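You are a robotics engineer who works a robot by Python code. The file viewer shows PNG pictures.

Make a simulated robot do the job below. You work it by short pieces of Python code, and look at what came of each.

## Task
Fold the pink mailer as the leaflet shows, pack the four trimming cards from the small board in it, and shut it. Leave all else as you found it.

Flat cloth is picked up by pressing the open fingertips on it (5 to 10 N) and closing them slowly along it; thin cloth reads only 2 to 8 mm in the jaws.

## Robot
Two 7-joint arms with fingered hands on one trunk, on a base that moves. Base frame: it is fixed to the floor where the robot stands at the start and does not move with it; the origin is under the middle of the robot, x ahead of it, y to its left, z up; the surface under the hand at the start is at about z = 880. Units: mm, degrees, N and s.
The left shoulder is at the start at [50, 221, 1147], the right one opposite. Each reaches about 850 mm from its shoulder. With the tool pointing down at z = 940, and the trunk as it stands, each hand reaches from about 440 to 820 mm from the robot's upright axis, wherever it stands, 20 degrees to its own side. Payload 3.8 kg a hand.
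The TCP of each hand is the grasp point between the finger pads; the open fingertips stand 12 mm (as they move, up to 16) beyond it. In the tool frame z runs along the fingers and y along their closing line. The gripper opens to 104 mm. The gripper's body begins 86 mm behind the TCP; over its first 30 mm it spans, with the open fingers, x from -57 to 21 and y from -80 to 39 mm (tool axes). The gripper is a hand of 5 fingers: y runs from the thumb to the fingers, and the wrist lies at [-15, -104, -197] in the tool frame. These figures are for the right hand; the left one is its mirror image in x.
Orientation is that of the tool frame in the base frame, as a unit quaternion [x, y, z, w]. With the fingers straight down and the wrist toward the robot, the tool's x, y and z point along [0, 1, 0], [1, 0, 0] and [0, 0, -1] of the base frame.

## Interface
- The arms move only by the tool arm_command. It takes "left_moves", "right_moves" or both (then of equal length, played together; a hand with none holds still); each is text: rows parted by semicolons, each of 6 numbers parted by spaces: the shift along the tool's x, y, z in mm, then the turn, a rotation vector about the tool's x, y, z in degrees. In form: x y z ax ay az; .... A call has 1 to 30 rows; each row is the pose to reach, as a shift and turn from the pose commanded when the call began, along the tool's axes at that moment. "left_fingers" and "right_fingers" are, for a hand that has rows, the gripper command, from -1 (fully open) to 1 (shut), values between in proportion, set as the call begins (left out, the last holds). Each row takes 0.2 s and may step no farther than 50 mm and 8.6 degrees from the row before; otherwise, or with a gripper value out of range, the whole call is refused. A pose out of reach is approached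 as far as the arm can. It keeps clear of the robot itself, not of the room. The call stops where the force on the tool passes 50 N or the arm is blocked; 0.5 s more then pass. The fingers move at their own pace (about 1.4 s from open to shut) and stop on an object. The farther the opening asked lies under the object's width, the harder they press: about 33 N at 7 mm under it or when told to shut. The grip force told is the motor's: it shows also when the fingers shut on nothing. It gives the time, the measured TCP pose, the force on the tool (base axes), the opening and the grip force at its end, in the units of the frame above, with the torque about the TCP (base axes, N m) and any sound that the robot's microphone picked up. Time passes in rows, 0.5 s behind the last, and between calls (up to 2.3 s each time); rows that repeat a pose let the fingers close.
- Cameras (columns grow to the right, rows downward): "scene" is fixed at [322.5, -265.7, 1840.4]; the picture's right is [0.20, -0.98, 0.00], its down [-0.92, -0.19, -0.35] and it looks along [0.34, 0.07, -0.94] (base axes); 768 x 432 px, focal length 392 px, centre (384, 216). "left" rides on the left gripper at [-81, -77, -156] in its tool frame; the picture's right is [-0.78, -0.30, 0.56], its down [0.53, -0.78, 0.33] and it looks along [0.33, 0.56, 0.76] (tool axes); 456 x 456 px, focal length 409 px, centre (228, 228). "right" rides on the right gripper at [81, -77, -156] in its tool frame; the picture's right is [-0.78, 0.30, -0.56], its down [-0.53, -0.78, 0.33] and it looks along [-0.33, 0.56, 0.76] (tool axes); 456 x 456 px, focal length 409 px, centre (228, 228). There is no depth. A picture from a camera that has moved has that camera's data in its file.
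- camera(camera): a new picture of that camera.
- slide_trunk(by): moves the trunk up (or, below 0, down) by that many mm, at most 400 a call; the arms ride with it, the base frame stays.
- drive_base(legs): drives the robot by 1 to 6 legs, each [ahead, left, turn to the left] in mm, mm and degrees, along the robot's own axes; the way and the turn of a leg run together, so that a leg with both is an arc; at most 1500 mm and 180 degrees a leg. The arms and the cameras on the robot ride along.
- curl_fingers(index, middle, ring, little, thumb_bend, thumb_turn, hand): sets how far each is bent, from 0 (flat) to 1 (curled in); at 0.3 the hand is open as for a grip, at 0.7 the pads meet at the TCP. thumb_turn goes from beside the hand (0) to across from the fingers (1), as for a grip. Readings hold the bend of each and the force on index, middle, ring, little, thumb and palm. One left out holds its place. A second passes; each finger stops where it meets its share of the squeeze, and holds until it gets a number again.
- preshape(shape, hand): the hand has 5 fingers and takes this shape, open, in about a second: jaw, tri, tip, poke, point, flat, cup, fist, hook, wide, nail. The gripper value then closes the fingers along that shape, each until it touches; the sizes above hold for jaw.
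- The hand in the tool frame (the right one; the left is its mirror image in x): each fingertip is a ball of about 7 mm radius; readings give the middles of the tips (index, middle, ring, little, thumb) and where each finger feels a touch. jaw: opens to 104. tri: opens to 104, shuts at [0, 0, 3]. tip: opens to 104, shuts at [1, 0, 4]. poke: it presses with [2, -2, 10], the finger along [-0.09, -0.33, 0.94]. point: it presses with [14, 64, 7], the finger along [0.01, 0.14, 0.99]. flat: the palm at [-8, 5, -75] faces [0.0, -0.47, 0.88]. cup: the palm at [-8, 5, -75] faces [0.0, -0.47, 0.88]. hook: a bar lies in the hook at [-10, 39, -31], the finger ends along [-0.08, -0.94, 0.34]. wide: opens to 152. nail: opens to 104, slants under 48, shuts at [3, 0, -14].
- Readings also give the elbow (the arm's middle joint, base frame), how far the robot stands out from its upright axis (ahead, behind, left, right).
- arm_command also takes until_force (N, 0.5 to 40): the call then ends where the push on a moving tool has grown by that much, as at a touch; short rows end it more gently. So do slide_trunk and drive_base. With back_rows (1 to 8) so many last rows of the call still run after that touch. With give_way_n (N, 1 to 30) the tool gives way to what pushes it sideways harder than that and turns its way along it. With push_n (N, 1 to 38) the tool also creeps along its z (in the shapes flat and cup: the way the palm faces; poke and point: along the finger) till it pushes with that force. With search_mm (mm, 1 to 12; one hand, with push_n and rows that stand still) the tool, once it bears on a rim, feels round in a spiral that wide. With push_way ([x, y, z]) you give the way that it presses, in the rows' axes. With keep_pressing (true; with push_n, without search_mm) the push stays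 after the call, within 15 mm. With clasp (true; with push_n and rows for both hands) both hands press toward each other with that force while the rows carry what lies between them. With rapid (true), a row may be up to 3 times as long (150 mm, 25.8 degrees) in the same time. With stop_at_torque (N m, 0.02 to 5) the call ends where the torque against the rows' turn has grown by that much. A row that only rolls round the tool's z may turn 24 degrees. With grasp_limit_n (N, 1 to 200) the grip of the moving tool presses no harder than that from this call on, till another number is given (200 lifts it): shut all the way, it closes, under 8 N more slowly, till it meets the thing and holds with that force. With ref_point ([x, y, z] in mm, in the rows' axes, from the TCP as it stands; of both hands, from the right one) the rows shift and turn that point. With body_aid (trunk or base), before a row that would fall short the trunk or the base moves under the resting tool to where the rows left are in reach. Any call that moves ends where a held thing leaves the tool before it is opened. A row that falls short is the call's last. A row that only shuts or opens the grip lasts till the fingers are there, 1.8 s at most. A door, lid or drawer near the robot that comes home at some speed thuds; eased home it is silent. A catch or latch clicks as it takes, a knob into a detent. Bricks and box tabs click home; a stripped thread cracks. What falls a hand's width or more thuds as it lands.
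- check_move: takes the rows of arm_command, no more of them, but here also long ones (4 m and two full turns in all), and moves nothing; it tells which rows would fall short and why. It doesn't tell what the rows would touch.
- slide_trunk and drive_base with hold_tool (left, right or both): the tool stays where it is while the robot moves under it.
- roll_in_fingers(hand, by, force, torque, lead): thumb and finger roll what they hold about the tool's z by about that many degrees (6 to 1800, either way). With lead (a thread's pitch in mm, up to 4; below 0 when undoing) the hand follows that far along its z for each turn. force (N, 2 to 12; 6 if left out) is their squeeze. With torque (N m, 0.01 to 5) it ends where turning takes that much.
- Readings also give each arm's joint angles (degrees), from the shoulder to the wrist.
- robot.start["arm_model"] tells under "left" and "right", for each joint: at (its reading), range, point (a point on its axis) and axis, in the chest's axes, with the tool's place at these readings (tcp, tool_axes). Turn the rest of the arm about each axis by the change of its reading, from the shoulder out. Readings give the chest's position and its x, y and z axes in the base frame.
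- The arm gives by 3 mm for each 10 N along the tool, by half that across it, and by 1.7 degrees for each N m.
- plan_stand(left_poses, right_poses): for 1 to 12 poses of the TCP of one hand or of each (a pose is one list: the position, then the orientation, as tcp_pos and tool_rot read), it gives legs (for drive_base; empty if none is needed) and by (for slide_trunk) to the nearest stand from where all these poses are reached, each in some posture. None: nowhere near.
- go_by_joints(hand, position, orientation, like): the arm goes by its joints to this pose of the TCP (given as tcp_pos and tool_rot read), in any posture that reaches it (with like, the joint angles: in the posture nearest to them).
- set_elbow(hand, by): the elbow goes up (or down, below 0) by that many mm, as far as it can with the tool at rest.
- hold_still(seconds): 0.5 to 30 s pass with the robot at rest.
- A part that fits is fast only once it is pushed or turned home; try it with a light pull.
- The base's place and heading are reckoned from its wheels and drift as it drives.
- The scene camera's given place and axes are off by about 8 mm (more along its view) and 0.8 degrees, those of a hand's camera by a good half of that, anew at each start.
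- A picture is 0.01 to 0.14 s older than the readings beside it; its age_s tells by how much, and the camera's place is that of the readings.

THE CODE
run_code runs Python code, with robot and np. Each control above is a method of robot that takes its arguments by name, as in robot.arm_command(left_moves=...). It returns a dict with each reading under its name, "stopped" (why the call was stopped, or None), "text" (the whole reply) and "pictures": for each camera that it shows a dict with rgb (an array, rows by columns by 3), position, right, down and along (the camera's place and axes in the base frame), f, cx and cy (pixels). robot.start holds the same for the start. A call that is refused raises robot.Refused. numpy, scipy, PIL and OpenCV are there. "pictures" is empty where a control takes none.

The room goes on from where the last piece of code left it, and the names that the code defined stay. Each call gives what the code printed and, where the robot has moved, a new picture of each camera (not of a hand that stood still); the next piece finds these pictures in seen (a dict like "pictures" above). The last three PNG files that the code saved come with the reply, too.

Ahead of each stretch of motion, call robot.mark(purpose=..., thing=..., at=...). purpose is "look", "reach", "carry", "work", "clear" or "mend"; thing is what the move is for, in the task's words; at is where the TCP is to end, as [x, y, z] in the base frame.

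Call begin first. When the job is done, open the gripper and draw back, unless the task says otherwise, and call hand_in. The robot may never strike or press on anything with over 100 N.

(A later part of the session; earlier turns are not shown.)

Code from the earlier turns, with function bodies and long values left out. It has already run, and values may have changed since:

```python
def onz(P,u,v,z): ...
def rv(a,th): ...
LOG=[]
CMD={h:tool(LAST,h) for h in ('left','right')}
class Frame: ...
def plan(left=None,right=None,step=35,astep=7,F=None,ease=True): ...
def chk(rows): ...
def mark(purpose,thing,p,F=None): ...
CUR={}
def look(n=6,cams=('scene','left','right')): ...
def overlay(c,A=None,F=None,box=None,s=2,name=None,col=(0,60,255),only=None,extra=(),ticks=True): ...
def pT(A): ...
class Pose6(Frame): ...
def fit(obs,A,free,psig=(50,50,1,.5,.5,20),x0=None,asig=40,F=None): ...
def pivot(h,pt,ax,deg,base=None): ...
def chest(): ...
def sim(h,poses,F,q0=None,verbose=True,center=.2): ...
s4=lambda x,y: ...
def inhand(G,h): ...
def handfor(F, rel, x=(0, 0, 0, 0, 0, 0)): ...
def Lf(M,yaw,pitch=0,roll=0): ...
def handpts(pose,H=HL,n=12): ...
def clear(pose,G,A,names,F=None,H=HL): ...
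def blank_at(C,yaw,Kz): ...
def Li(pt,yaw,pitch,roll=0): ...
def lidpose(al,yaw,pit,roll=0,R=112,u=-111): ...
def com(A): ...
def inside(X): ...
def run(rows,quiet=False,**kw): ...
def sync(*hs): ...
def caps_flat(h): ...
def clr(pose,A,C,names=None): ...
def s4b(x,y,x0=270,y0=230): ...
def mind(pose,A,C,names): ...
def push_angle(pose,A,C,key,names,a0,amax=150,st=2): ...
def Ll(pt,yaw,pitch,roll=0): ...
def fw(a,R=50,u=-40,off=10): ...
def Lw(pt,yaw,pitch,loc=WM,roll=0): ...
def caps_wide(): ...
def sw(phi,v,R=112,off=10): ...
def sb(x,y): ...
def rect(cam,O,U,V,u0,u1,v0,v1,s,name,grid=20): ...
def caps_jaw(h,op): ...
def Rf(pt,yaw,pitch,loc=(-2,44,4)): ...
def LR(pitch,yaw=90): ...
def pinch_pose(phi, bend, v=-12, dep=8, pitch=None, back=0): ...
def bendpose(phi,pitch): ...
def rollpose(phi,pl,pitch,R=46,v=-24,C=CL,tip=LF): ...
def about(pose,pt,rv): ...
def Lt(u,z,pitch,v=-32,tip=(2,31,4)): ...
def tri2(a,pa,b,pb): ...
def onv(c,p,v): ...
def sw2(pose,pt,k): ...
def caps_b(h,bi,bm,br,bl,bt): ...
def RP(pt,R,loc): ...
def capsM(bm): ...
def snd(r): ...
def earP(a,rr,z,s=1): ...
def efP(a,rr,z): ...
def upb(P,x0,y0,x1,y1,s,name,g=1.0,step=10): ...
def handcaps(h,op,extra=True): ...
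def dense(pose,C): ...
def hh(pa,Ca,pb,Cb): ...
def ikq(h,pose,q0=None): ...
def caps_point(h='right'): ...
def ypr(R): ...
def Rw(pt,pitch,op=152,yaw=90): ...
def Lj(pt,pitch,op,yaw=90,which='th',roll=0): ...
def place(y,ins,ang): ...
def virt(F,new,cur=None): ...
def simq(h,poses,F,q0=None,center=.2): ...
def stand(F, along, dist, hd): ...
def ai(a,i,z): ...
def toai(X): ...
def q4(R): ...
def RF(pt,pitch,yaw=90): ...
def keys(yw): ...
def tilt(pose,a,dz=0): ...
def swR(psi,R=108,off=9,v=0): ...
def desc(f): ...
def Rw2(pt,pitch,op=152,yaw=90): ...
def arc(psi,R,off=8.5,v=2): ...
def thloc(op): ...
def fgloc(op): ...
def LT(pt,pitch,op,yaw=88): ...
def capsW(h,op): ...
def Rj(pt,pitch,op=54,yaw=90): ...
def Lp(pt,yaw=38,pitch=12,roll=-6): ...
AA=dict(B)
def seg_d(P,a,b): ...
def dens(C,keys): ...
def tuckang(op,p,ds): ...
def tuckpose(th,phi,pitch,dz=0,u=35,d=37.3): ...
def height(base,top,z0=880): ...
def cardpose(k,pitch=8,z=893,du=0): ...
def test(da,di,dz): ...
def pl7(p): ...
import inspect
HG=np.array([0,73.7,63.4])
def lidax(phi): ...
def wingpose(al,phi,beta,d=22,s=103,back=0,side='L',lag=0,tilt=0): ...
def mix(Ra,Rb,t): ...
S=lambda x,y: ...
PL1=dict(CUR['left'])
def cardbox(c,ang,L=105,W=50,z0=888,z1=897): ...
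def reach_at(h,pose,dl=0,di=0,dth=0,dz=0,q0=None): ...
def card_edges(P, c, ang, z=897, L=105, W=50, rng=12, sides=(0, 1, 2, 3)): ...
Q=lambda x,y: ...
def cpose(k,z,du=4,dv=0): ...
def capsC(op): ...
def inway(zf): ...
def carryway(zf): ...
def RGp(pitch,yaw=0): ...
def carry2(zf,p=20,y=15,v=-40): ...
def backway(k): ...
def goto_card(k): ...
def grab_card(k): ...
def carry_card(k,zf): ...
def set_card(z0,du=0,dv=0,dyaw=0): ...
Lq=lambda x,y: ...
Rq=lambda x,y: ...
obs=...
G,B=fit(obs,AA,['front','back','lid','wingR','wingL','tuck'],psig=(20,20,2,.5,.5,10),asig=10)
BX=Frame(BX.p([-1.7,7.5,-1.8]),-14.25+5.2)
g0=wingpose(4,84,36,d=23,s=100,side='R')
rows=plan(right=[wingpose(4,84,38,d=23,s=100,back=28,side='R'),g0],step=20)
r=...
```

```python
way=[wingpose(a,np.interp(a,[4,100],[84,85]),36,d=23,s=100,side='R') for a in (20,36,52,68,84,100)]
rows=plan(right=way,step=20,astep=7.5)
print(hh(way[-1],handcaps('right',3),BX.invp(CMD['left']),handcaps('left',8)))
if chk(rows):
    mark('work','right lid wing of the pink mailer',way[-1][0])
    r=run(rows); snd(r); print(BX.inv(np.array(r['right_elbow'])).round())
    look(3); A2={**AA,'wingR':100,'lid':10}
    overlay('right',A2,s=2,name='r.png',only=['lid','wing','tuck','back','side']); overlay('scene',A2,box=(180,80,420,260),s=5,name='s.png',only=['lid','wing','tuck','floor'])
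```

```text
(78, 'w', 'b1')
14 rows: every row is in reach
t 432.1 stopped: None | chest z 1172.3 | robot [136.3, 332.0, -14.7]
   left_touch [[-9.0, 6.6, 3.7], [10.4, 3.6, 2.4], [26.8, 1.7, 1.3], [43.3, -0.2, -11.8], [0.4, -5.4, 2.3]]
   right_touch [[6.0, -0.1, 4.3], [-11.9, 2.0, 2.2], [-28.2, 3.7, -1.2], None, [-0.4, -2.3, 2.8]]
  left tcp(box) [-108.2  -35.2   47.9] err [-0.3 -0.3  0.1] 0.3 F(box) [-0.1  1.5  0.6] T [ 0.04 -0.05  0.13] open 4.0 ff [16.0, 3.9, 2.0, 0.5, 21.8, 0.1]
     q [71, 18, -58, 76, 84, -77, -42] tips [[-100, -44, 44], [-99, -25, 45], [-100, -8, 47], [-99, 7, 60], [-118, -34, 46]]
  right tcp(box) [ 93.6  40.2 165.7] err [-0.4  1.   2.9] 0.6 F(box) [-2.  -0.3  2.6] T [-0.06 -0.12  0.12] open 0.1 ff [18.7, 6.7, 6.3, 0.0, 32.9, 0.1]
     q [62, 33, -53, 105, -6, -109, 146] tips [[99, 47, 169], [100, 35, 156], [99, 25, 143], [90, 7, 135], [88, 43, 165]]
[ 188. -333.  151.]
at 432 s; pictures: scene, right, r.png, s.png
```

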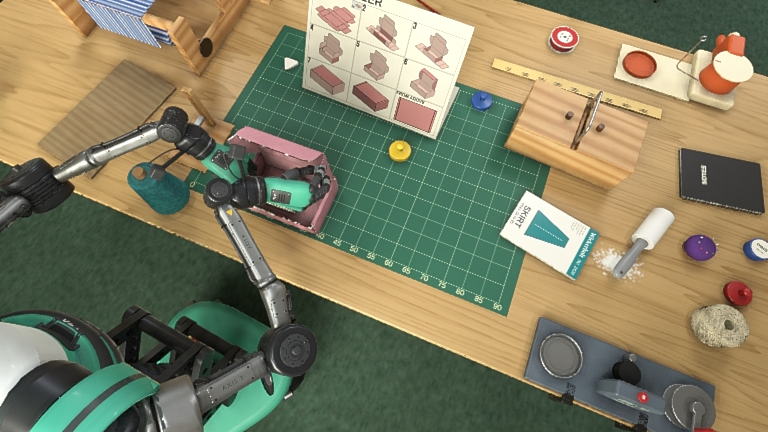

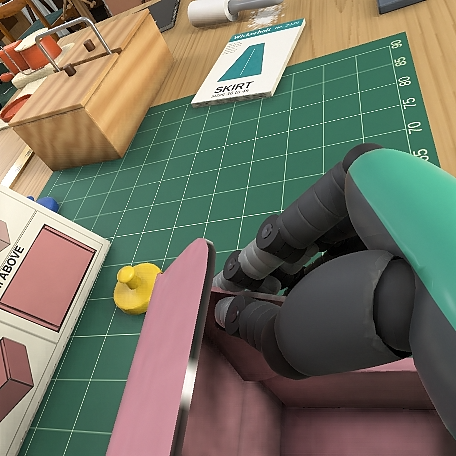

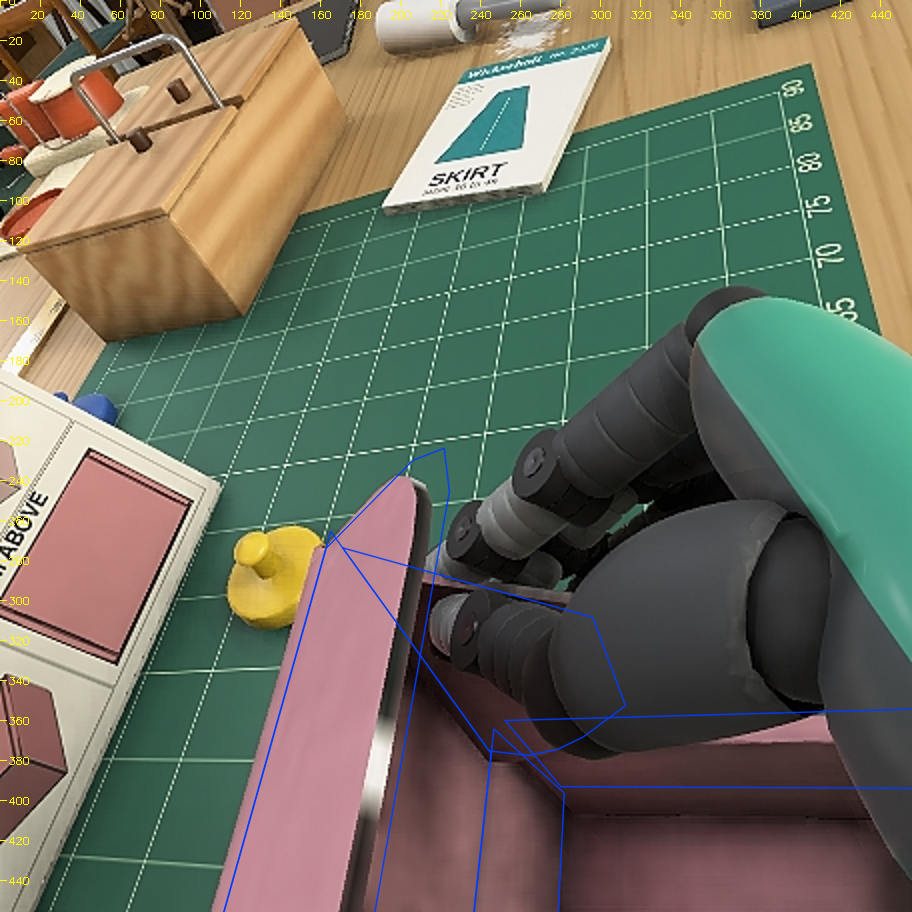

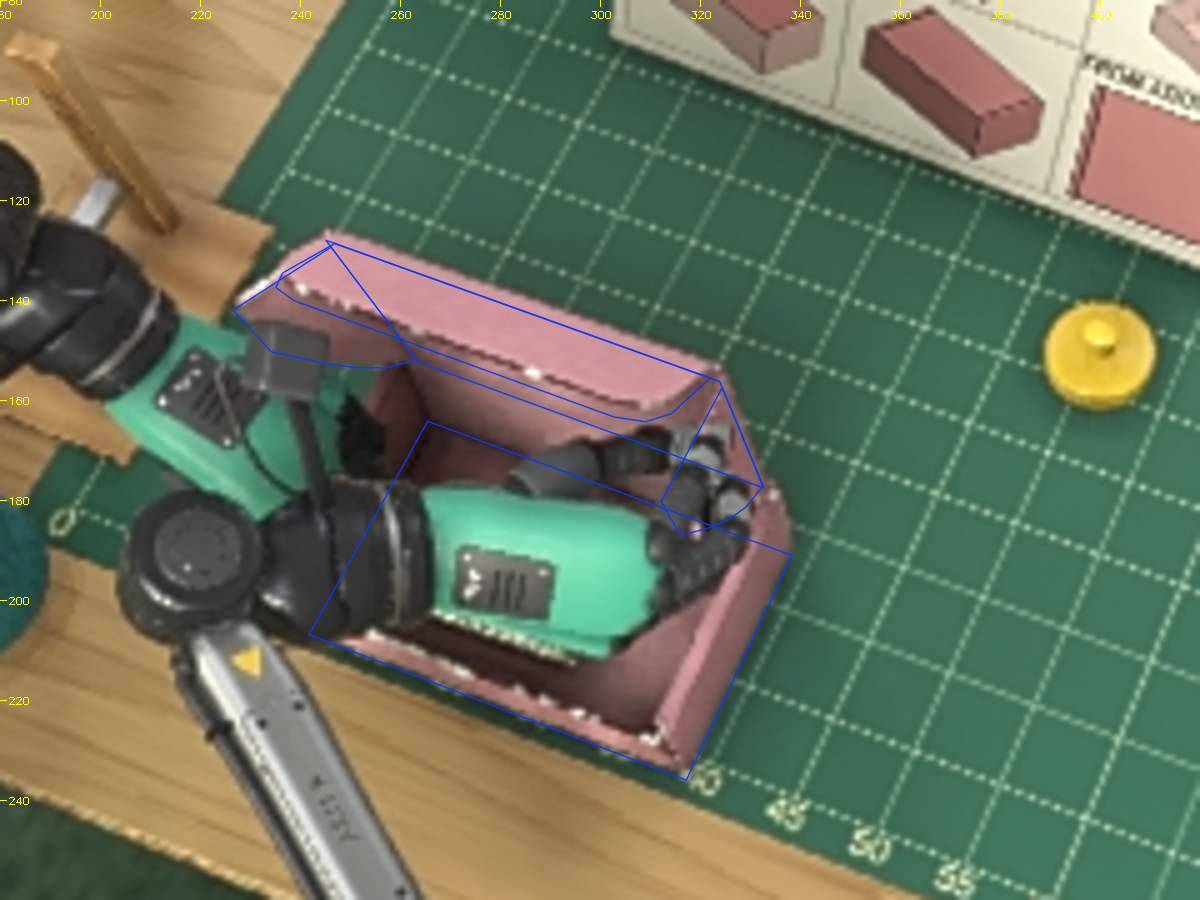

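```python
idx=[(i,r['time_s'],r.get('left_shape'),r.get('right_shape'),list(r['pictures'].keys())) for i,r in enumerate(LOG) if (r.get('left_shape') in('flat','fingers') or r.get('right_shape') in('flat',))]
for x in idx: print(x, LOG[x[0]]['left_bend'] if x[2] in('flat','fingers') else '', LOG[x[0]]['right_bend'] if x[3]=='flat' else '')
```

```text
(1, 2.7, 'flat', 'jaw', []) [0.03, 0.04, 0.06, 0.08, 0.33, 0.06] 
(2, 6.0, 'flat', 'jaw', []) [0.02, 0.0, 0.0, 0.02, 0.7, 0.0] 
(3, 9.3, 'flat', 'jaw', []) [0.02, 0.0, 0.0, 0.02, 0.7, 0.0] 
(4, 10.8, 'flat', 'jaw', []) [0.02, 0.0, 0.0, 0.01, 0.7, 0.0] 
(5, 13.0, 'flat', 'jaw', []) [0.01, 0.0, 0.0, 0.02, 0.7, 0.0] 
(6, 14.4, 'flat', 'jaw', []) [0.01, 0.0, 0.0, 0.02, 0.7, 0.0] 
(7, 17.0, 'flat', 'jaw', []) [0.0, 0.0, 0.0, 0.06, 0.7, 0.0] 
(8, 20.7, 'flat', 'jaw', []) [0.0, 0.0, 0.0, 0.02, 0.7, 0.0] 
(9, 28.2, 'flat', 'jaw', []) [0.0, 0.0, 0.0, 0.06, 0.7, 0.0] 
(10, 29.5, 'flat', 'fingers', []) [0.0, 0.0, 0.0, 0.02, 0.7, 0.0] 
(11, 31.7, 'flat', 'fingers', []) [0.0, 0.0, 0.0, 0.04, 0.7, 0.0] 
(12, 32.8, 'flat', 'fingers', []) [0.0, 0.0, 0.0, 0.02, 0.7, 0.0] 
(13, 33.8, 'flat', 'fingers', []) [0.0, 0.0, 0.0, 0.02, 0.7, 0.0] 
(14, 36.7, 'flat', 'fingers', []) [0.0, 0.0, 0.0, 0.02, 0.7, 0.0] 
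(15, 38.3, 'flat', 'jaw', []) [0.0, 0.0, 0.0, 0.03, 0.7, 0.0] 
(16, 41.1, 'flat', 'jaw', []) [0.0, 0.0, 0.0, 0.02, 0.7, 0.0] 
(17, 42.5, 'flat', 'jaw', []) [0.0, 0.0, 0.0, 0.03, 0.7, 0.0] 
(18, 44.2, 'fingers', 'jaw', []) [0.0, 0.0, 0.0, 0.02, 0.97, 0.0] 
(19, 45.3, 'fingers', 'jaw', []) [0.0, 0.0, 0.0, 0.01, 0.98, 0.06] 
(20, 47.1, 'fingers', 'jaw', []) [0.0, 0.0, 0.0, 0.0, 0.98, 0.06] 
(21, 49.2, 'fingers', 'jaw', []) [0.0, 0.0, 0.0, 0.0, 0.98, 0.06] 
(22, 51.7, 'fingers', 'jaw', []) [0.0, 0.0, 0.0, 0.0, 0.99, 0.06] 
(23, 54.0, 'fingers', 'jaw', []) [0.0, 0.0, 0.0, 0.0, 0.99, 0.06] 
(24, 55.8, 'fingers', 'jaw', []) [0.0, 0.0, 0.0, 0.0, 0.98, 0.06] 
(25, 58.1, 'fingers', 'jaw', []) [0.0, 0.0, 0.0, 0.0, 0.99, 0.06] 
(26, 59.7, 'fingers', 'jaw', []) [0.0, 0.0, 0.0, 0.0, 1.0, 0.06] 
(27, 66.1, 'fingers', 'jaw', []) [0.01, 0.0, 0.0, 0.0, 0.99, 0.06] 
(28, 67.6, 'fingers', 'jaw', []) [0.02, 0.0, 0.0, 0.0, 0.98, 0.06] 
(29, 71.0, 'fingers', 'jaw', []) [0.0, 0.0, 0.0, 0.0, 0.99, 0.06] 
(30, 72.5, 'fingers', 'jaw', []) [0.0, 0.0, 0.0, 0.0, 0.98, 0.06] 
(31, 75.5, 'fingers', 'jaw', []) [0.0, 0.0, 0.0, 0.0, 0.98, 0.06] 
(32, 77.8, 'fingers', 'jaw', []) [0.0, 0.0, 0.0, 0.0, 0.99, 0.06] 
(33, 79.8, 'fingers', 'jaw', []) [0.0, 0.0, 0.0, 0.0, 0.98, 0.06] 
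(34, 83.3, 'fingers', 'jaw', []) [0.0, 0.0, 0.0, 0.0, 0.99, 0.06] 
(35, 86.3, 'fingers', 'jaw', []) [0.0, 0.0, 0.0, 0.0, 0.99, 0.06] 
(36, 89.3, 'fingers', 'jaw', []) [0.0, 0.0, 0.0, 0.0, 0.98, 0.06] 
(37, 91.2, 'fingers', 'jaw', []) [0.0, 0.0, 0.0, 0.0, 0.99, 0.06] 
(38, 94.9, 'fingers', 'jaw', []) [0.0, 0.0, 0.0, 0.0, 0.99, 0.06] 
(39, 98.7, 'fingers', 'jaw', []) [0.0, 0.0, 0.0, 0.0, 0.98, 0.06] 
(40, 104.1, 'fingers', 'jaw', []) [0.0, 0.0, 0.0, 0.0, 0.99, 0.06] 
(41, 108.7, 'fingers', 'jaw', []) [0.0, 0.0, 0.0, 0.0, 0.97, 0.06] 
(42, 110.6, 'fingers', 'jaw', []) [0.0, 0.0, 0.0, 0.0, 0.98, 0.06] 
(43, 114.1, 'fingers', 'jaw', []) [0.0, 0.0, 0.0, 0.0, 0.98, 0.06] 
(76, 207.3, 'fingers', 'fingers', []) [0.44, 0.44, 0.44, 0.42, 0.69, 1.0] 
(77, 208.8, 'fingers', 'fingers', []) [0.47, 0.44, 0.44, 0.42, 0.69, 1.0] 
(78, 210.9, 'fingers', 'fingers', []) [0.53, 0.7, 0.71, 0.62, 0.65, 1.0] 
(79, 212.0, 'fingers', 'fingers', []) [0.53, 0.71, 0.72, 0.62, 0.65, 1.0] 
(80, 213.5, 'fingers', 'fingers', []) [0.53, 0.72, 0.72, 0.62, 0.66, 1.0] 
(81, 214.5, 'fingers', 'fingers', []) [0.53, 0.72, 0.73, 0.62, 0.66, 1.0] 
(82, 216.1, 'fingers', 'fingers', []) [0.71, 0.72, 0.73, 0.62, 0.65, 1.0] 
(83, 218.5, 'fingers', 'fingers', []) [0.72, 0.72, 0.74, 0.62, 0.64, 1.0] 
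(84, 219.4, 'fingers', 'fingers', []) [0.71, 0.72, 0.74, 0.62, 0.64, 1.0] 
(85, 222.9, 'fingers', 'fingers', []) [0.72, 0.72, 0.74, 0.62, 0.64, 1.0] 
(86, 227.8, 'fingers', 'jaw', []) [0.71, 0.72, 0.74, 0.62, 0.64, 1.0] 
(87, 229.4, 'fingers', 'point', []) [0.71, 0.72, 0.74, 0.62, 0.64, 1.0] 
(88, 231.6, 'fingers', 'point', []) [0.71, 0.72, 0.74, 0.62, 0.66, 1.0] 
(89, 233.4, 'fingers', 'point', []) [0.71, 0.72, 0.74, 0.62, 0.66, 1.0] 
(90, 235.0, 'fingers', 'point', []) [0.71, 0.72, 0.74, 0.62, 0.66, 1.0] 
(91, 237.1, 'fingers', 'point', []) [0.72, 0.72, 0.74, 0.62, 0.66, 1.0] 
(92, 238.9, 'fingers', 'point', []) [0.72, 0.72, 0.74, 0.62, 0.67, 1.0] 
(93, 240.2, 'fingers', 'point', []) [0.71, 0.72, 0.74, 0.62, 0.66, 1.0] 
(94, 241.6, 'fingers', 'point', []) [0.71, 0.71, 0.7, 0.62, 0.67, 1.0] 
(97, 247.8, 'wide', 'flat', [])  [0.02, 0.06, 0.05, 0.14, 0.33, 0.11]
(98, 250.3, 'wide', 'flat', [])  [0.02, 0.0, 0.01, 0.0, 0.7, 0.0]
(99, 252.2, 'wide', 'flat', [])  [0.01, 0.01, 0.01, 0.0, 0.7, 0.0]
(100, 255.3, 'wide', 'flat', [])  [0.01, 0.01, 0.0, 0.0, 0.7, 0.0]
(101, 257.5, 'wide', 'flat', [])  [0.01, 0.01, 0.0, 0.0, 0.7, 0.0]
(102, 258.8, 'fingers', 'flat', []) [0.53, 0.6, 0.66, 0.45, 0.38, 0.98] [0.0, 0.01, 0.01, 0.0, 0.7, 0.0]
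(103, 261.2, 'fingers', 'flat', []) [0.61, 0.6, 0.6, 0.45, 0.38, 0.98] [0.01, 0.01, 0.0, 0.0, 0.7, 0.0]
(104, 262.2, 'fingers', 'flat', []) [0.61, 0.6, 0.6, 0.45, 0.38, 0.98] [0.01, 0.0, 0.0, 0.0, 0.7, 0.0]
(105, 263.4, 'fingers', 'wide', []) [0.61, 0.6, 0.6, 0.45, 0.38, 0.98] 
(109, 272.2, 'wide', 'flat', [])  [0.01, 0.01, 0.01, 0.01, 0.32, 0.15]
(110, 275.9, 'wide', 'flat', [])  [0.0, 0.0, 0.0, 0.01, 0.7, 0.0]
(111, 277.2, 'fingers', 'flat', []) [0.72, 0.67, 0.71, 0.71, 0.38, 0.99] [0.0, 0.0, 0.0, 0.01, 0.7, 0.0]
(112, 279.8, 'fingers', 'flat', []) [0.73, 0.72, 0.72, 0.74, 0.33, 0.97] [0.0, 0.01, 0.0, 0.01, 0.7, 0.0]
(113, 283.0, 'wide', 'flat', [])  [0.0, 0.01, 0.0, 0.01, 0.7, 0.0]
(114, 286.1, 'wide', 'flat', [])  [0.0, 0.02, 0.01, 0.01, 0.7, 0.0]
(115, 289.4, 'wide', 'flat', [])  [0.0, 0.0, 0.0, 0.01, 0.7, 0.0]
(116, 291.5, 'wide', 'flat', [])  [0.0, 0.0, 0.0, 0.01, 0.7, 0.0]
(117, 293.5, 'wide', 'flat', [])  [0.0, 0.0, 0.0, 0.01, 0.7, 0.0]
(118, 295.1, 'wide', 'flat', [])  [0.0, 0.0, 0.0, 0.01, 0.7, 0.0]
(119, 297.5, 'wide', 'flat', [])  [0.0, 0.0, 0.0, 0.01, 0.7, 0.0]
(120, 299.5, 'wide', 'flat', [])  [0.0, 0.03, 0.0, 0.01, 0.7, 0.0]
(121, 300.9, 'wide', 'flat', [])  [0.0, 0.01, 0.0, 0.01, 0.7, 0.0]
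at 432 s; pictures: none, as the robot has not moved
```

```python
look(6)
CUR['a']=PL1
print('ball',tri2('a',(144,118),'scene',(177.5,129.5)),'post',tri2('a',(258,86),'scene',(186,90)))
print('cone',BX.inv(onz(CUR['scene'],139.5,172.5,1007)).round(), 'edge',BX.inv(onz(CUR['scene'],240,260,878)).round())
OPL=78
def plate(op):
    C=caps_jaw('left',op); p,r=C['m']; return p[1][1]+r[1],p[2][1]+r[2],p[1][2],p[2][2]
print(plate(OPL))
def padpose(al,phi,gam=74,s=97,toe=0,out=0,x=3,ys=63.5):
    es,ni=lidax(phi); U=np.array([1.,0,0]); a=np.radians(al)
    ed=-U*np.cos(a)+ni*np.sin(a); no=-ni*np.cos(a)-U*np.sin(a)
    T=HG-97*U+s*es+54.5*ed+3*no
    g=np.radians(gam); z=-es*np.sin(g)-ni*np.cos(g); y=U; R=np.stack([np.cross(y,z),y,z],1)
    R=rv(es,np.radians(toe))@R
    return (T-out*U-R@np.array([x,ys,-23.]),R)
def AAf(phi,aL,aR,tk=47): return {**AA,'lid':180-AA['back']-phi,'wingL':aL,'wingR':aR,'tuck':tk}
for (aL,aR,phi,toe) in [(45,55,85,0),(70,76,85,2),(97,97,85,6),(97,97,65,6),(95,93,55,5),(93,91,48,3)]:
    pL=padpose(aL,phi,toe=toe); pR=wingpose(aR,phi,36,d=23,s=100,side='R'); A2=AAf(phi,aL,aR)
    CL_=handcaps('left',OPL); CR_=handcaps('right',1)
    print(aL,phi,'L',pL[0].round(),'cam',(pL[0]+pL[1]@[-81,-77,-156]).round(),'wr',(pL[0]+pL[1]@[15,-104,-197]).round(),'R',pR[0].round(),'wr',(pR[0]+pR[1]@[-15,-104,-197]).round())
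    print('   L wing',{k:v for k,v in clr(pL,A2,CL_,['wingL']).items() if k in 'imrl'},[(k,mind(pL,A2,CL_,[k])[0]) for k in ['tuck','lid','topL','front']])
    print('   R',[(k,mind(pR,A2,CR_,[k])[0]) for k in ['tuck','topR','front']],{k:v for k,v in clr(pR,A2,CR_,['topR','front']).items() if k in ('r','l','b2')},hh(pL,CL_,pR,CR_))
```

```text
ball (array([-298.5,   30.3,  112.4]), np.float64(2.9)) post (array([-301.1,  115.8,  161.3]), np.float64(3.5))
cone [-310. -106.  125.] edge [ -46. -194.   -4.]
(np.float64(64.95238095238095), np.float64(66.52380952380952), np.float64(-11.904761904761905), np.float64(-33.904761904761905))
45 85 L [-201.   34.  134.] cam [-278.  -97.  251.] wr [-305.  -22.  324.] R [113.  45. 163.] wr [ 124. -161.  249.]
   L wing {'i': '-0 wingL@1.0', 'm': '-0 wingL@1.9', 'r': '12 wingL@1.9', 'l': '23 wingL@1.4'} [('tuck', 42.0), ('lid', 38.0), ('topL', 70.0), ('front', 123.0)]
   R [('tuck', 28.0), ('topR', 69.0), ('front', 117.0)] {'r': '69 topR@0.0', 'l': '69 topR@0.0', 'b2': '112 topR@0.0'} (228, 'm', 't')
70 85 L [-182.   18.  133.] cam [-255. -116.  249.] wr [-285.  -42.  322.] R [105.  40. 163.] wr [  44. -156.  250.]
   L wing {'i': '-0 wingL@1.0', 'm': '-1 wingL@1.9', 'r': '5 wingL@1.9', 'l': '12 wingL@1.4'} [('tuck', 26.0), ('lid', 24.0), ('topL', 59.0), ('front', 106.0)]
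   R [('tuck', 28.0), ('topR', 61.0), ('front', 102.0)] {'r': '66 topR@0.0', 'l': '61 topR@0.0', 'b2': '94 topR@0.0'} (188, 'i', 't')
97 85 L [-157.   10.  132.] cam [-221. -129.  248.] wr [-256.  -57.  321.] R [ 95.  39. 163.] wr [ -28. -124.  253.]
   L wing {'i': '-0 wingL@1.0', 'm': '-3 wingL@1.9', 'r': '-3 wingL@1.9', 'l': '-3 wingL@1.2'} [('tuck', 9.0), ('lid', 11.0), ('topL', 53.0), ('front', 97.0)]
   R [('tuck', 26.0), ('topR', 59.0), ('front', 89.0)] {'r': '65 topR@0.0', 'l': '59 topR@0.0', 'b2': '86 topR@0.0'} (88, 'b1', 'w')
97 65 L [-157.  -10.  106.] cam [-221. -180.  168.] wr [-256. -137.  260.] R [ 95.   7. 145.] wr [ -28. -176.  174.]
   L wing {'i': '-0 wingL@1.0', 'm': '-3 wingL@1.9', 'r': '-3 wingL@1.9', 'l': '-3 wingL@1.2'} [('tuck', 9.0), ('lid', 11.0), ('topL', 27.0), ('front', 67.0)]
   R [('tuck', 27.0), ('topR', 31.0), ('front', 41.0)] {'r': '43 topR@0.5', 'l': '31 topR@0.5', 'b2': '39 topR@0.0'} (88, 'b1', 'w')
95 55 L [-159.  -15.   92.] cam [-225. -193.  123.] wr [-259. -166.  222.] R [ 97.  -6. 132.] wr [ -16. -199.  124.]
   L wing {'i': '-0 wingL@1.0', 'm': '-3 wingL@1.9', 'r': '-3 wingL@1.9', 'l': '-2 wingL@1.2'} [('tuck', 10.0), ('lid', 11.0), ('topL', 13.0), ('front', 47.0)]
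   R [('tuck', 27.0), ('topR', 15.0), ('front', 18.0)] {'r': '30 topR@0.4', 'l': '15 topR@0.4', 'b2': '18 front@0.0'} (105, 'b1', 'w')
93 48 L [-161.  -16.   82.] cam [-231. -194.   93.] wr [-263. -179.  196.] R [ 98. -14. 122.] wr [  -9. -207.   88.]
   L wing {'i': '-0 wingL@1.0', 'm': '-3 wingL@1.9', 'r': '-3 wingL@1.9', 'l': '-2 wingL@1.2'} [('tuck', 11.0), ('lid', 11.0), ('topL', 4.0), ('front', 32.0)]
   R [('tuck', 27.0), ('topR', 3.0), ('front', 6.0)] {'r': '20 topR@0.2', 'l': '3 topR@0.1', 'b2': '6 front@0.0'} (116, 'b1', 'w')
at 432 s; pictures: none, as the robot has not moved
```

```python
def Rclose(al,phi): return wingpose(al,phi,np.interp(phi,[49,65],[43,36]),d=23,s=100,side='R')
def Lclose(al,phi,out=0): return padpose(al,phi,s=np.interp(phi,[49,85],[101,99]),toe=np.interp(al,[45,70,97],[0,2,6]),out=out)
seqR=[Rclose(a,p) for a,p in [(55,85),(75,85),(97,85),(97,72),(97,60),(94,53),(92,49)]]
print('R'); sim('right',seqR,BX)
wayL=[(np.array([-108,-44,84.]),LR(0,85)),(np.array([-160,-42,112.]),mix(LR(0,85),Lclose(45,85)[1],.4)),(np.array([-208,-5,136.]),mix(LR(0,85),Lclose(45,85)[1],.8)),Lclose(45,85,9)]
seqL=[Lclose(a,p) for a,p in [(45,85),(70,85),(97,85),(97,72),(97,60),(95,53),(94,49)]]
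print('L'); sim('left',wayL+seqL,BX)
A2=AAf(85,45,55)
rows=plan(left=wayL,step=28,astep=7)
for p in rows['left']:
    p=BX.invp(p); C=handcaps('left',OPL); D=np.array([a[1] for a in dense(p,C)]); rr=np.array([a[2] for a in dense(p,C)])
    print(p[0].round(),[(k,mind(p,A2,C,[k])[0]) for k in ['tuck','lid','wingL','front','topL']],'ball',round((np.linalg.norm(D-[-298,30,112],axis=1)-rr).min()-21),'cone',round((np.linalg.norm(D-[-310,-106,105],axis=1)-rr).min()-28))
pL=Lclose(94,49); pR=Rclose(92,49); A2=AAf(49,94,92)
print([(k,mind(pL,A2,handcaps('left',OPL),[k])[0]) for k in ['tuck','lid','topL','front']],[(k,mind(pR,A2,handcaps('right',1),[k])[0]) for k in ['tuck','topR','front']])
```

```text
R
  e0 m31 [33, 43, -16, 113, 20, -62, 101] reach 392 elbow [ 233. -436.  104.]
  e0 m29 [34, 26, -18, 115, -9, -81, 109] reach 384 elbow [ 158. -404.   61.]
  e0 m23 [37, 3, -18, 106, -41, -92, 113] reach 420 elbow [  50. -369.   47.]
  e0 m24 [24, 1, -16, 114, -50, -78, 123] reach 391 elbow [  36. -424.   16.]
  e0 m25 [16, 2, -16, 116, -57, -68, 136] reach 380 elbow [  34. -467.    1.]
  e0 m25 [10, 2, -15, 117, -60, -60, 140] reach 374 elbow [  35. -494.   -4.]
  e0 m25 [7, 2, -13, 118, -62, -54, 143] reach 373 elbow [  31. -509.   -7.]
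L
  e0 m41 [75, 22, -60, 84, 82, -74, -26] reach 499 elbow [-471. -223.  193.]
  e0 m43 [77, 33, -61, 96, 84, -72, -28] reach 460 elbow [-526. -235.  211.]
  e0 m45 [79, 39, -60, 96, 86, -70, -38] reach 460 elbow [-555. -246.  226.]
  e0 m47 [80, 37, -61, 89, 85, -68, -46] reach 485 elbow [-543. -239.  228.]
  e0 m48 [81, 36, -61, 88, 84, -67, -45] reach 487 elbow [-537. -236.  230.]
  e0 m49 [81, 35, -63, 92, 81, -66, -38] reach 473 elbow [-535. -235.  230.]
  e0 m50 [82, 33, -65, 94, 76, -65, -28] reach 467 elbow [-523. -229.  232.]
  e0 m36 [78, 39, -68, 108, 59, -57, -21] reach 414 elbow [-550. -245.  217.]
  e0 m27 [72, 42, -70, 117, 38, -53, -14] reach 377 elbow [-564. -262.  194.]
  e0 m24 [67, 43, -71, 120, 25, -50, -12] reach 362 elbow [-571. -273.  176.]
  e0 m23 [63, 43, -70, 121, 17, -49, -11] reach 357 elbow [-573. -282.  164.]
[-107.  -38.   57.] [('tuck', 36.0), ('lid', 47.0), ('wingL', 18.0), ('front', 18.0), ('topL', 35.0)] ball 111 cone 112
[-108.  -44.   79.] [('tuck', 28.0), ('lid', 49.0), ('wingL', 25.0), ('front', 21.0), ('topL', 33.0)] ball 132 cone 128
[-124.  -44.   98.] [('tuck', 29.0), ('lid', 53.0), ('wingL', 28.0), ('front', 32.0), ('topL', 28.0)] ball 118 cone 112
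[-149.  -43.  107.] [('tuck', 46.0), ('lid', 56.0), ('wingL', 27.0), ('front', 40.0), ('topL', 28.0)] ball 98 cone 91
[-172.  -38.  119.] [('tuck', 51.0), ('lid', 57.0), ('wingL', 18.0), ('front', 56.0), ('topL', 43.0)] ball 78 cone 76
[-193.  -26.  129.] [('tuck', 51.0), ('lid', 58.0), ('wingL', 6.0), ('front', 78.0), ('topL', 62.0)] ball 55 cone 72
[-208.   -6.  136.] [('tuck', 54.0), ('lid', 56.0), ('wingL', 9.0), ('front', 101.0), ('topL', 76.0)] ball 32 cone 81
[-211.   21.  136.] [('tuck', 52.0), ('lid', 49.0), ('wingL', 8.0), ('front', 118.0), ('topL', 78.0)] ball 19 cone 100
[-210.   34.  136.] [('tuck', 51.0), ('lid', 47.0), ('wingL', 8.0), ('front', 127.0), ('topL', 78.0)] ball 19 cone 98
[('tuck', 9.0), ('lid', 12.0), ('topL', 7.0), ('front', 35.0)] [('tuck', 21.0), ('topR', 7.0), ('front', 16.0)]
at 432 s; pictures: none, as the robot has not moved
```

```python
way=[Rclose(a,85) for a in (85,70,56)]
rows=plan(right=way,step=20,astep=8)
mark('work','right lid wing of the pink mailer',way[-1][0])
r=run(rows); snd(r)
wayL=[(np.array([-108,-44,84.]),LR(0,86)),(np.array([-162,-44,112.]),mix(LR(0,86),Lclose(45,85)[1],.4)),(np.array([-212,-10,136.]),mix(LR(0,86),Lclose(45,85)[1],.8)),Lclose(45,85,11)]
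rows=plan(left=wayL,step=28,astep=7)
if not r['stopped'] and chk(rows):
    mark('reach','left lid wing of the pink mailer',wayL[-1][0])
    r=run(rows,left_fingers=1-2*OPL/104); snd(r)
    look(5); A2=AAf(85,45,56)
    overlay('left',A2,s=2,name='l.png'); overlay('scene',A2,box=(180,80,420,260),s=5,name='s.png'); overlay('right',A2,s=2,name='r.png')
```

```text
t 433.9 stopped: None | chest z 1172.3 | robot [136.3, 332.1, -14.7]
   left_touch [[-5.7, 5.5, 4.0], [10.6, 3.5, 3.1], [26.2, 2.2, 0.6], [42.1, 1.1, -12.1], [1.3, -4.8, 1.9]]
   right_touch [[6.8, 0.8, 4.1], [-10.9, 2.2, 0.7], [-26.7, 3.4, -1.0], None, [-0.3, -1.9, 1.7]]
  left tcp(box) [-109.8  -36.6   46.7] err [-1.9 -1.7 -1.1] 0.5 F(box) [-1.2 -1.5 -0.3] T [ 0.03 -0.04 -0.1 ] open 5.0 ff [12.5, 4.9, 3.5, 0.4, 22.4, 0.0]
     q [72, 18, -58, 76, 84, -77, -42] tips [[-101, -42, 42], [-100, -27, 44], [-101, -9, 45], [-98, 6, 59], [-118, -35, 45]]
  right tcp(box) [113.   43.5 165.1] err [ 0.3 -0.8  1.8] 0.5 F(box) [ 0.6 -0.5  1.8] T [ 0.12 -0.07  0.01] open 0.1 ff [20.5, 5.6, 4.9, 0.0, 30.8, 0.1]
     q [53, 63, -45, 114, 22, -55, 125] tips [[112, 52, 168], [121, 44, 155], [128, 37, 143], [135, 18, 135], [107, 41, 164]]
9 rows: every row is in reach
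t 436.2 stopped: None | chest z 1172.8 | robot [136.3, 332.0, -14.7]
   right_touch [[6.5, 0.6, 4.3], [-10.7, 1.2, 0.5], [-27.9, 1.2, -1.6], None, [0.1, -1.7, 3.6]]
  left tcp(box) [-213.2   32.8  135.2] err [-1.  -1.4 -1.1] 0.3 F(box) [-1.  -0.1  0.5] T [ 0.02  0.   -0.01] open 76.6 ff [0.1, 0.0, 0.1, 0.0, 0.0, 0.0]
     q [74, 34, -52, 89, 80, -73, -47] tips [[-167, 29, 130], [-167, 44, 135], [-167, 58, 143], [-164, 67, 164], [-260, 34, 132]]
  right tcp(box) [113.2  43.5 165.3] err [ 0.5 -0.8  2. ] 0.4 F(box) [-1.4 -0.8  3.1] T [ 0.04 -0.    0.05] open 0.1 ff [21.3, 5.1, 3.9, 0.0, 31.3, 0.0]
     q [53, 63, -45, 114, 22, -56, 125] tips [[112, 52, 167], [122, 44, 156], [127, 34, 143], [135, 18, 135], [107, 42, 165]]
at 436 s; pictures: scene, right, left, l.png, s.png, r.png
```

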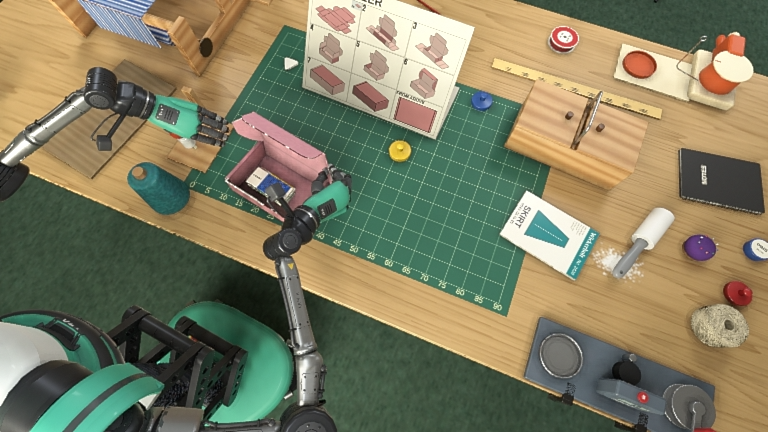

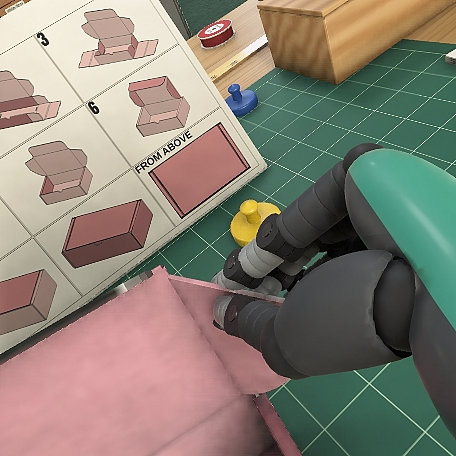

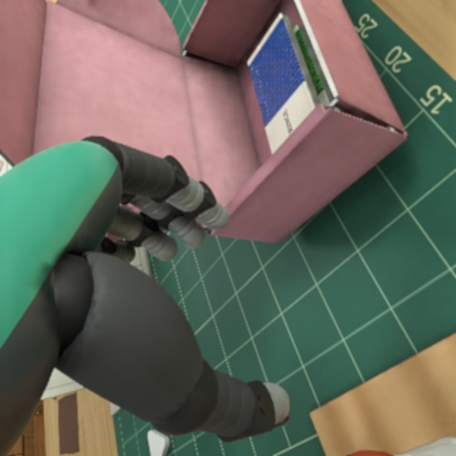

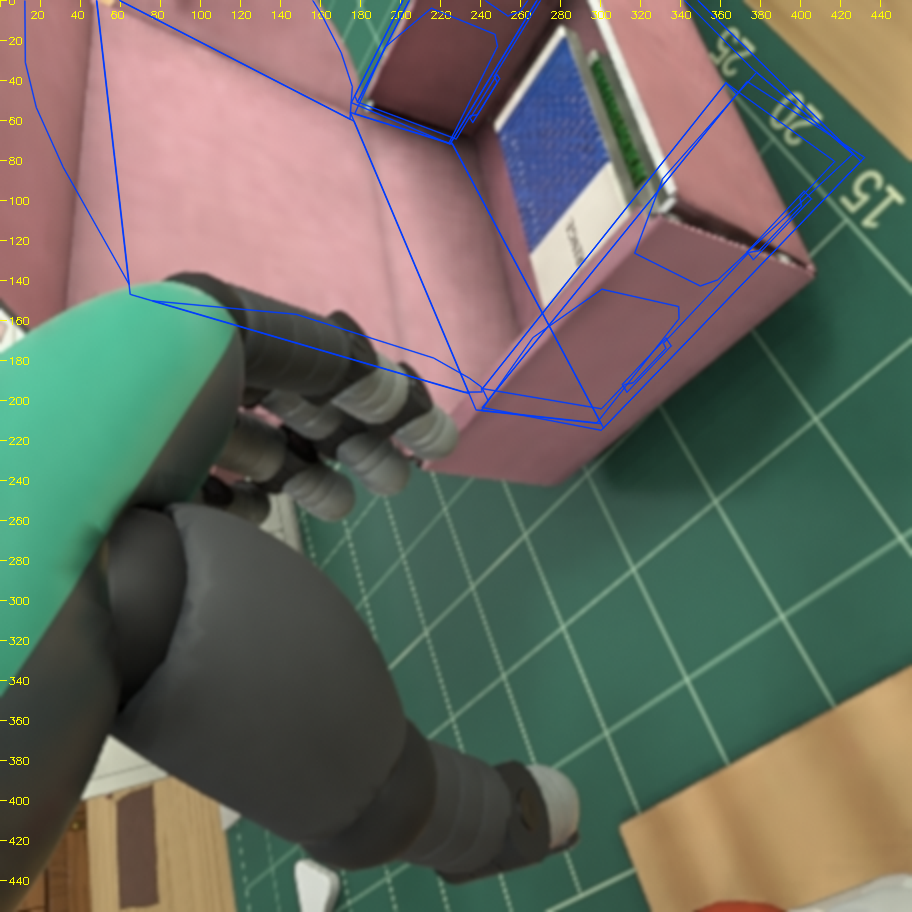

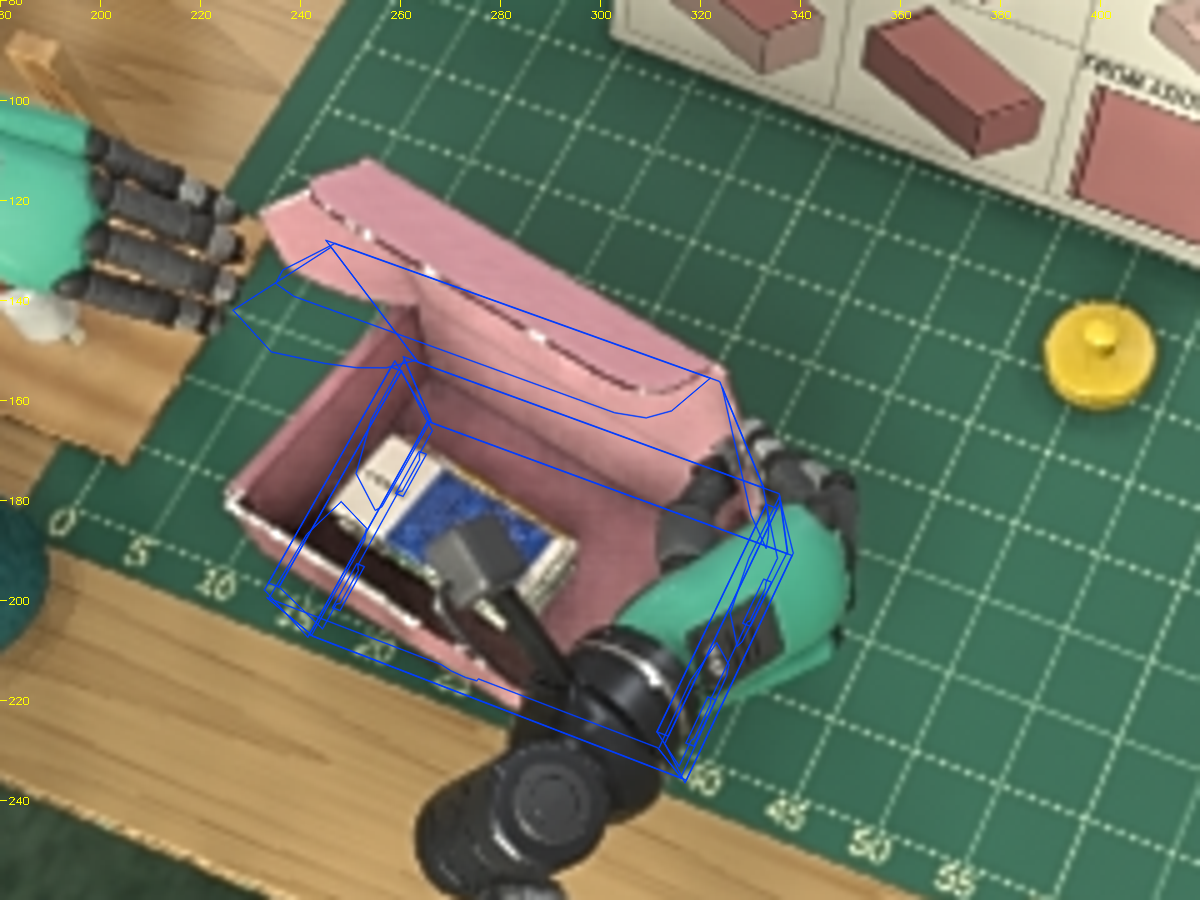

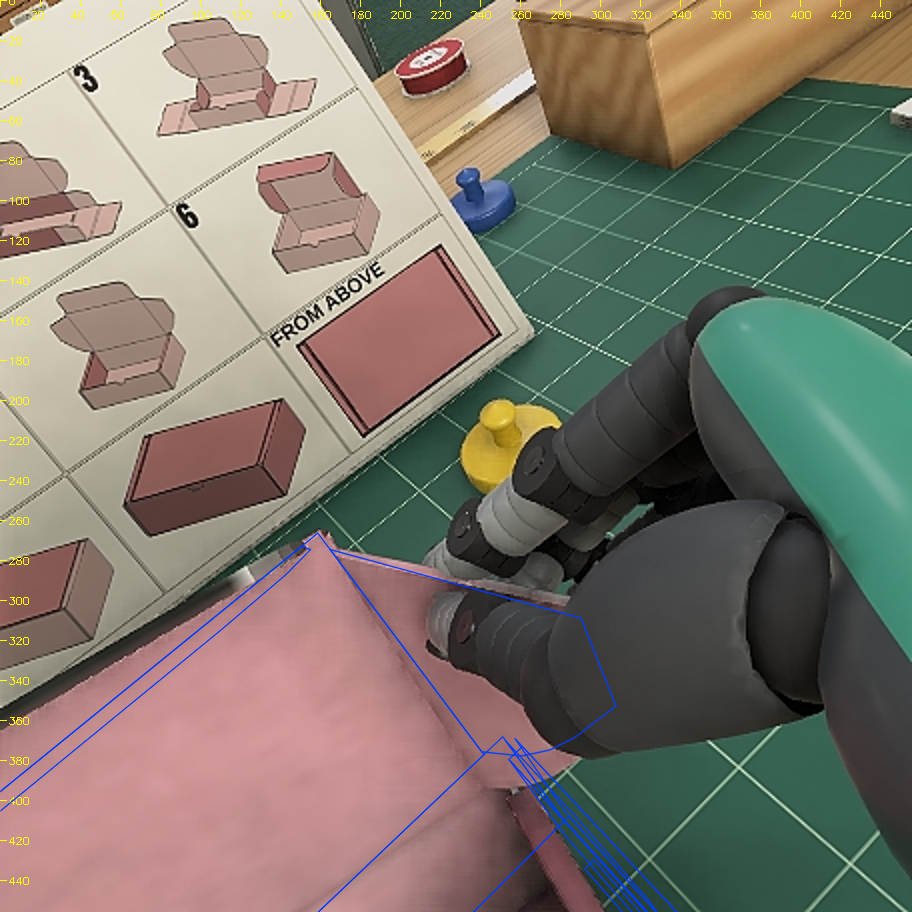

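```python
look(6)
overlay('left',None,box=(0,0,420,260),s=3,name='l.png'); overlay('scene',None,box=(210,100,360,240),s=8,name='s.png')
```

```text
at 436 s; pictures: l.png, s.png
```

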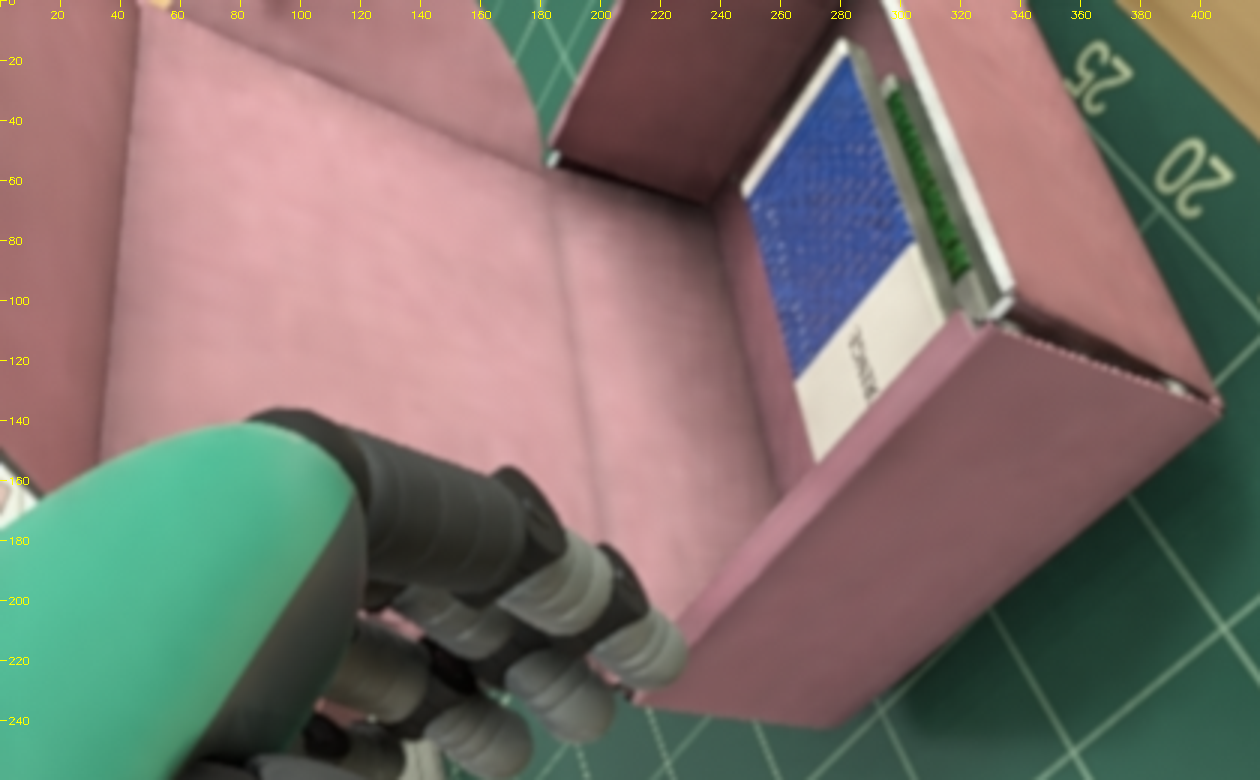

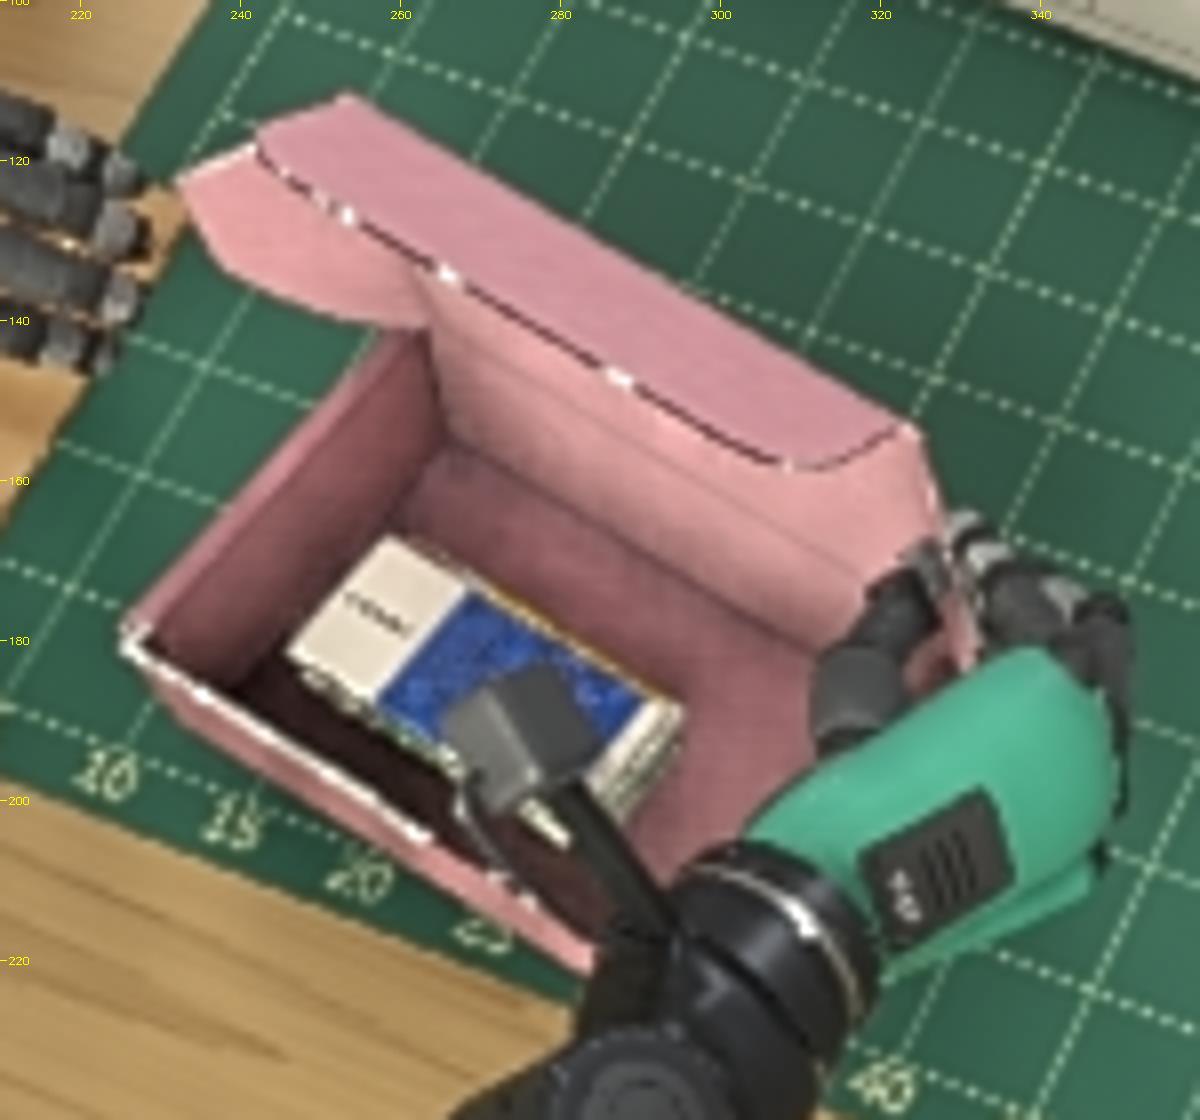

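```python
Lq=lambda x,y:(x/3,y/3); S8=lambda x,y:(210+x/8,100+y/8)
obs=[('left',Lq(1222,412),'sideL',(-108,-67,-3)),('left',Lq(990,332),'sideL',(-172,-67,-3)),('left',Lq(1007,293),'front',(-105.5,-130,-1.5)),('left',Lq(832,728),'sideL',(-108,67,-3)),('left',Lq(636,703),'sideL',(-172,67,-3)),
('left',Lq(708,205),'floor',(100.75,67,0)),('left',Lq(775,480),'floor',(-100,67,0),(100,67,0)),('left',Lq(546,175),'lid',(97,130.5,0)),('left',Lq(602,520),'lid',(-97,130.5,0),(97,130.5,0)),('left',Lq(138,20),'lid',(-97,260.5,0),(97,260.5,0)),('left',Lq(101,445),'lid',(-97,260.5,0),(97,260.5,0)),('left',Lq(200,30),'lid',(97,130.5,0),(97,260.5,0)),('left',Lq(1028,4),'floor',(-100,-70,-2),(100,-70,-2)),
('right',(161,268),'lid',(97,260.5,0)),('right',(246,394),'lid',(97,130.5,0)),('right',(5,362),'lid',(-97,260.5,0),(97,260.5,0)),
('scene',S8(182,180),'wingL',(-151.5,236,-1.5)),('scene',S8(224,268),'wingL',(-151.5,191,0)),('scene',S8(912,427),'lid',(97,260.5,-1.5)),('scene',S8(350,94),'lid',(-97,260.5,-3)),('scene',S8(795,466),'tuck',(75,318,-1.5)),('scene',S8(128,645),'front',(-105.5,-130,-1.5)),('scene',S8(445,432),'floor',(-100.75,67,0)),('scene',S8(800,652),'floor',(-100,67,0),(100,67,0))]
G,B=fit(obs,AAf(85,45,45),['front','back','lid','wingL','tuck'],psig=(50,50,20,10,10,30),asig=10,x0=[-15,20,5,0,0,-11])
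overlay('left',B,G,s=2,name='l.png'); overlay('scene',B,G,box=(180,80,420,260),s=5,name='s.png'); overlay('right',B,G,s=2,name='r.png')
for c in [(-108,-67),(108,-67),(108,67),(-108,67)]: print(c,BX.inv(G.p([c[0],c[1],0])).round(1))
T=pT(B)
for nm,pn,q in [('tipL top','wingL',(-151.5,236,-3)),('tipL bot','wingL',(-151.5,191,-3)),('creaseR top','lid',(97,260.5,0)),('creaseR bot','lid',(97,130.5,0)),('creaseL top','lid',(-97,260.5,0))]: print(nm,BX.inv(G.p((T[pn]@np.r_[q,1])[:3])).round(1))
```

```text
pose [-22.8   6.3  11.   -4.6   4.  -10.2] {'front': '87.0±0.7', 'back': '84.5±0.9', 'lid': '10.8±1.2', 'wingL': '46.3±1.1', 'tuck': '49.3±1.5'} res [  0.    1.8  -0.3   0.2  -0.9  -0.1   1.4  -0.5   0.2  -1.3   1.8   2.6  -0.8   1.2   0.4   0.4  -1.2   0.2  -3.3  -2.6  -0.4  -1.9  -3.7  -0.2
   4.3  -2.2   0.8  -0.6  -0.5   2.8   5.7   0.7   0.9 -16.8  -0.8  -0.5   0.7   5.1   2.3   1.1]
(-108, -67) [-140.6  -39.9   23.5]
(108, -67) [ 71.5 -78.8  10. ]
(108, 67) [94.9 52.6 -1.6]
(-108, 67) [-117.2   91.5   11.9]
tipL top [-139.9   68.8  181.1]
tipL bot [-142.6   69.6  136.2]
creaseR top [ 97.9  62.9 191.1]
creaseR bot [90.  65.2 61.4]
creaseL top [-92.6  97.9 203.3]
at 436 s; pictures: l.png, s.png, r.png
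```

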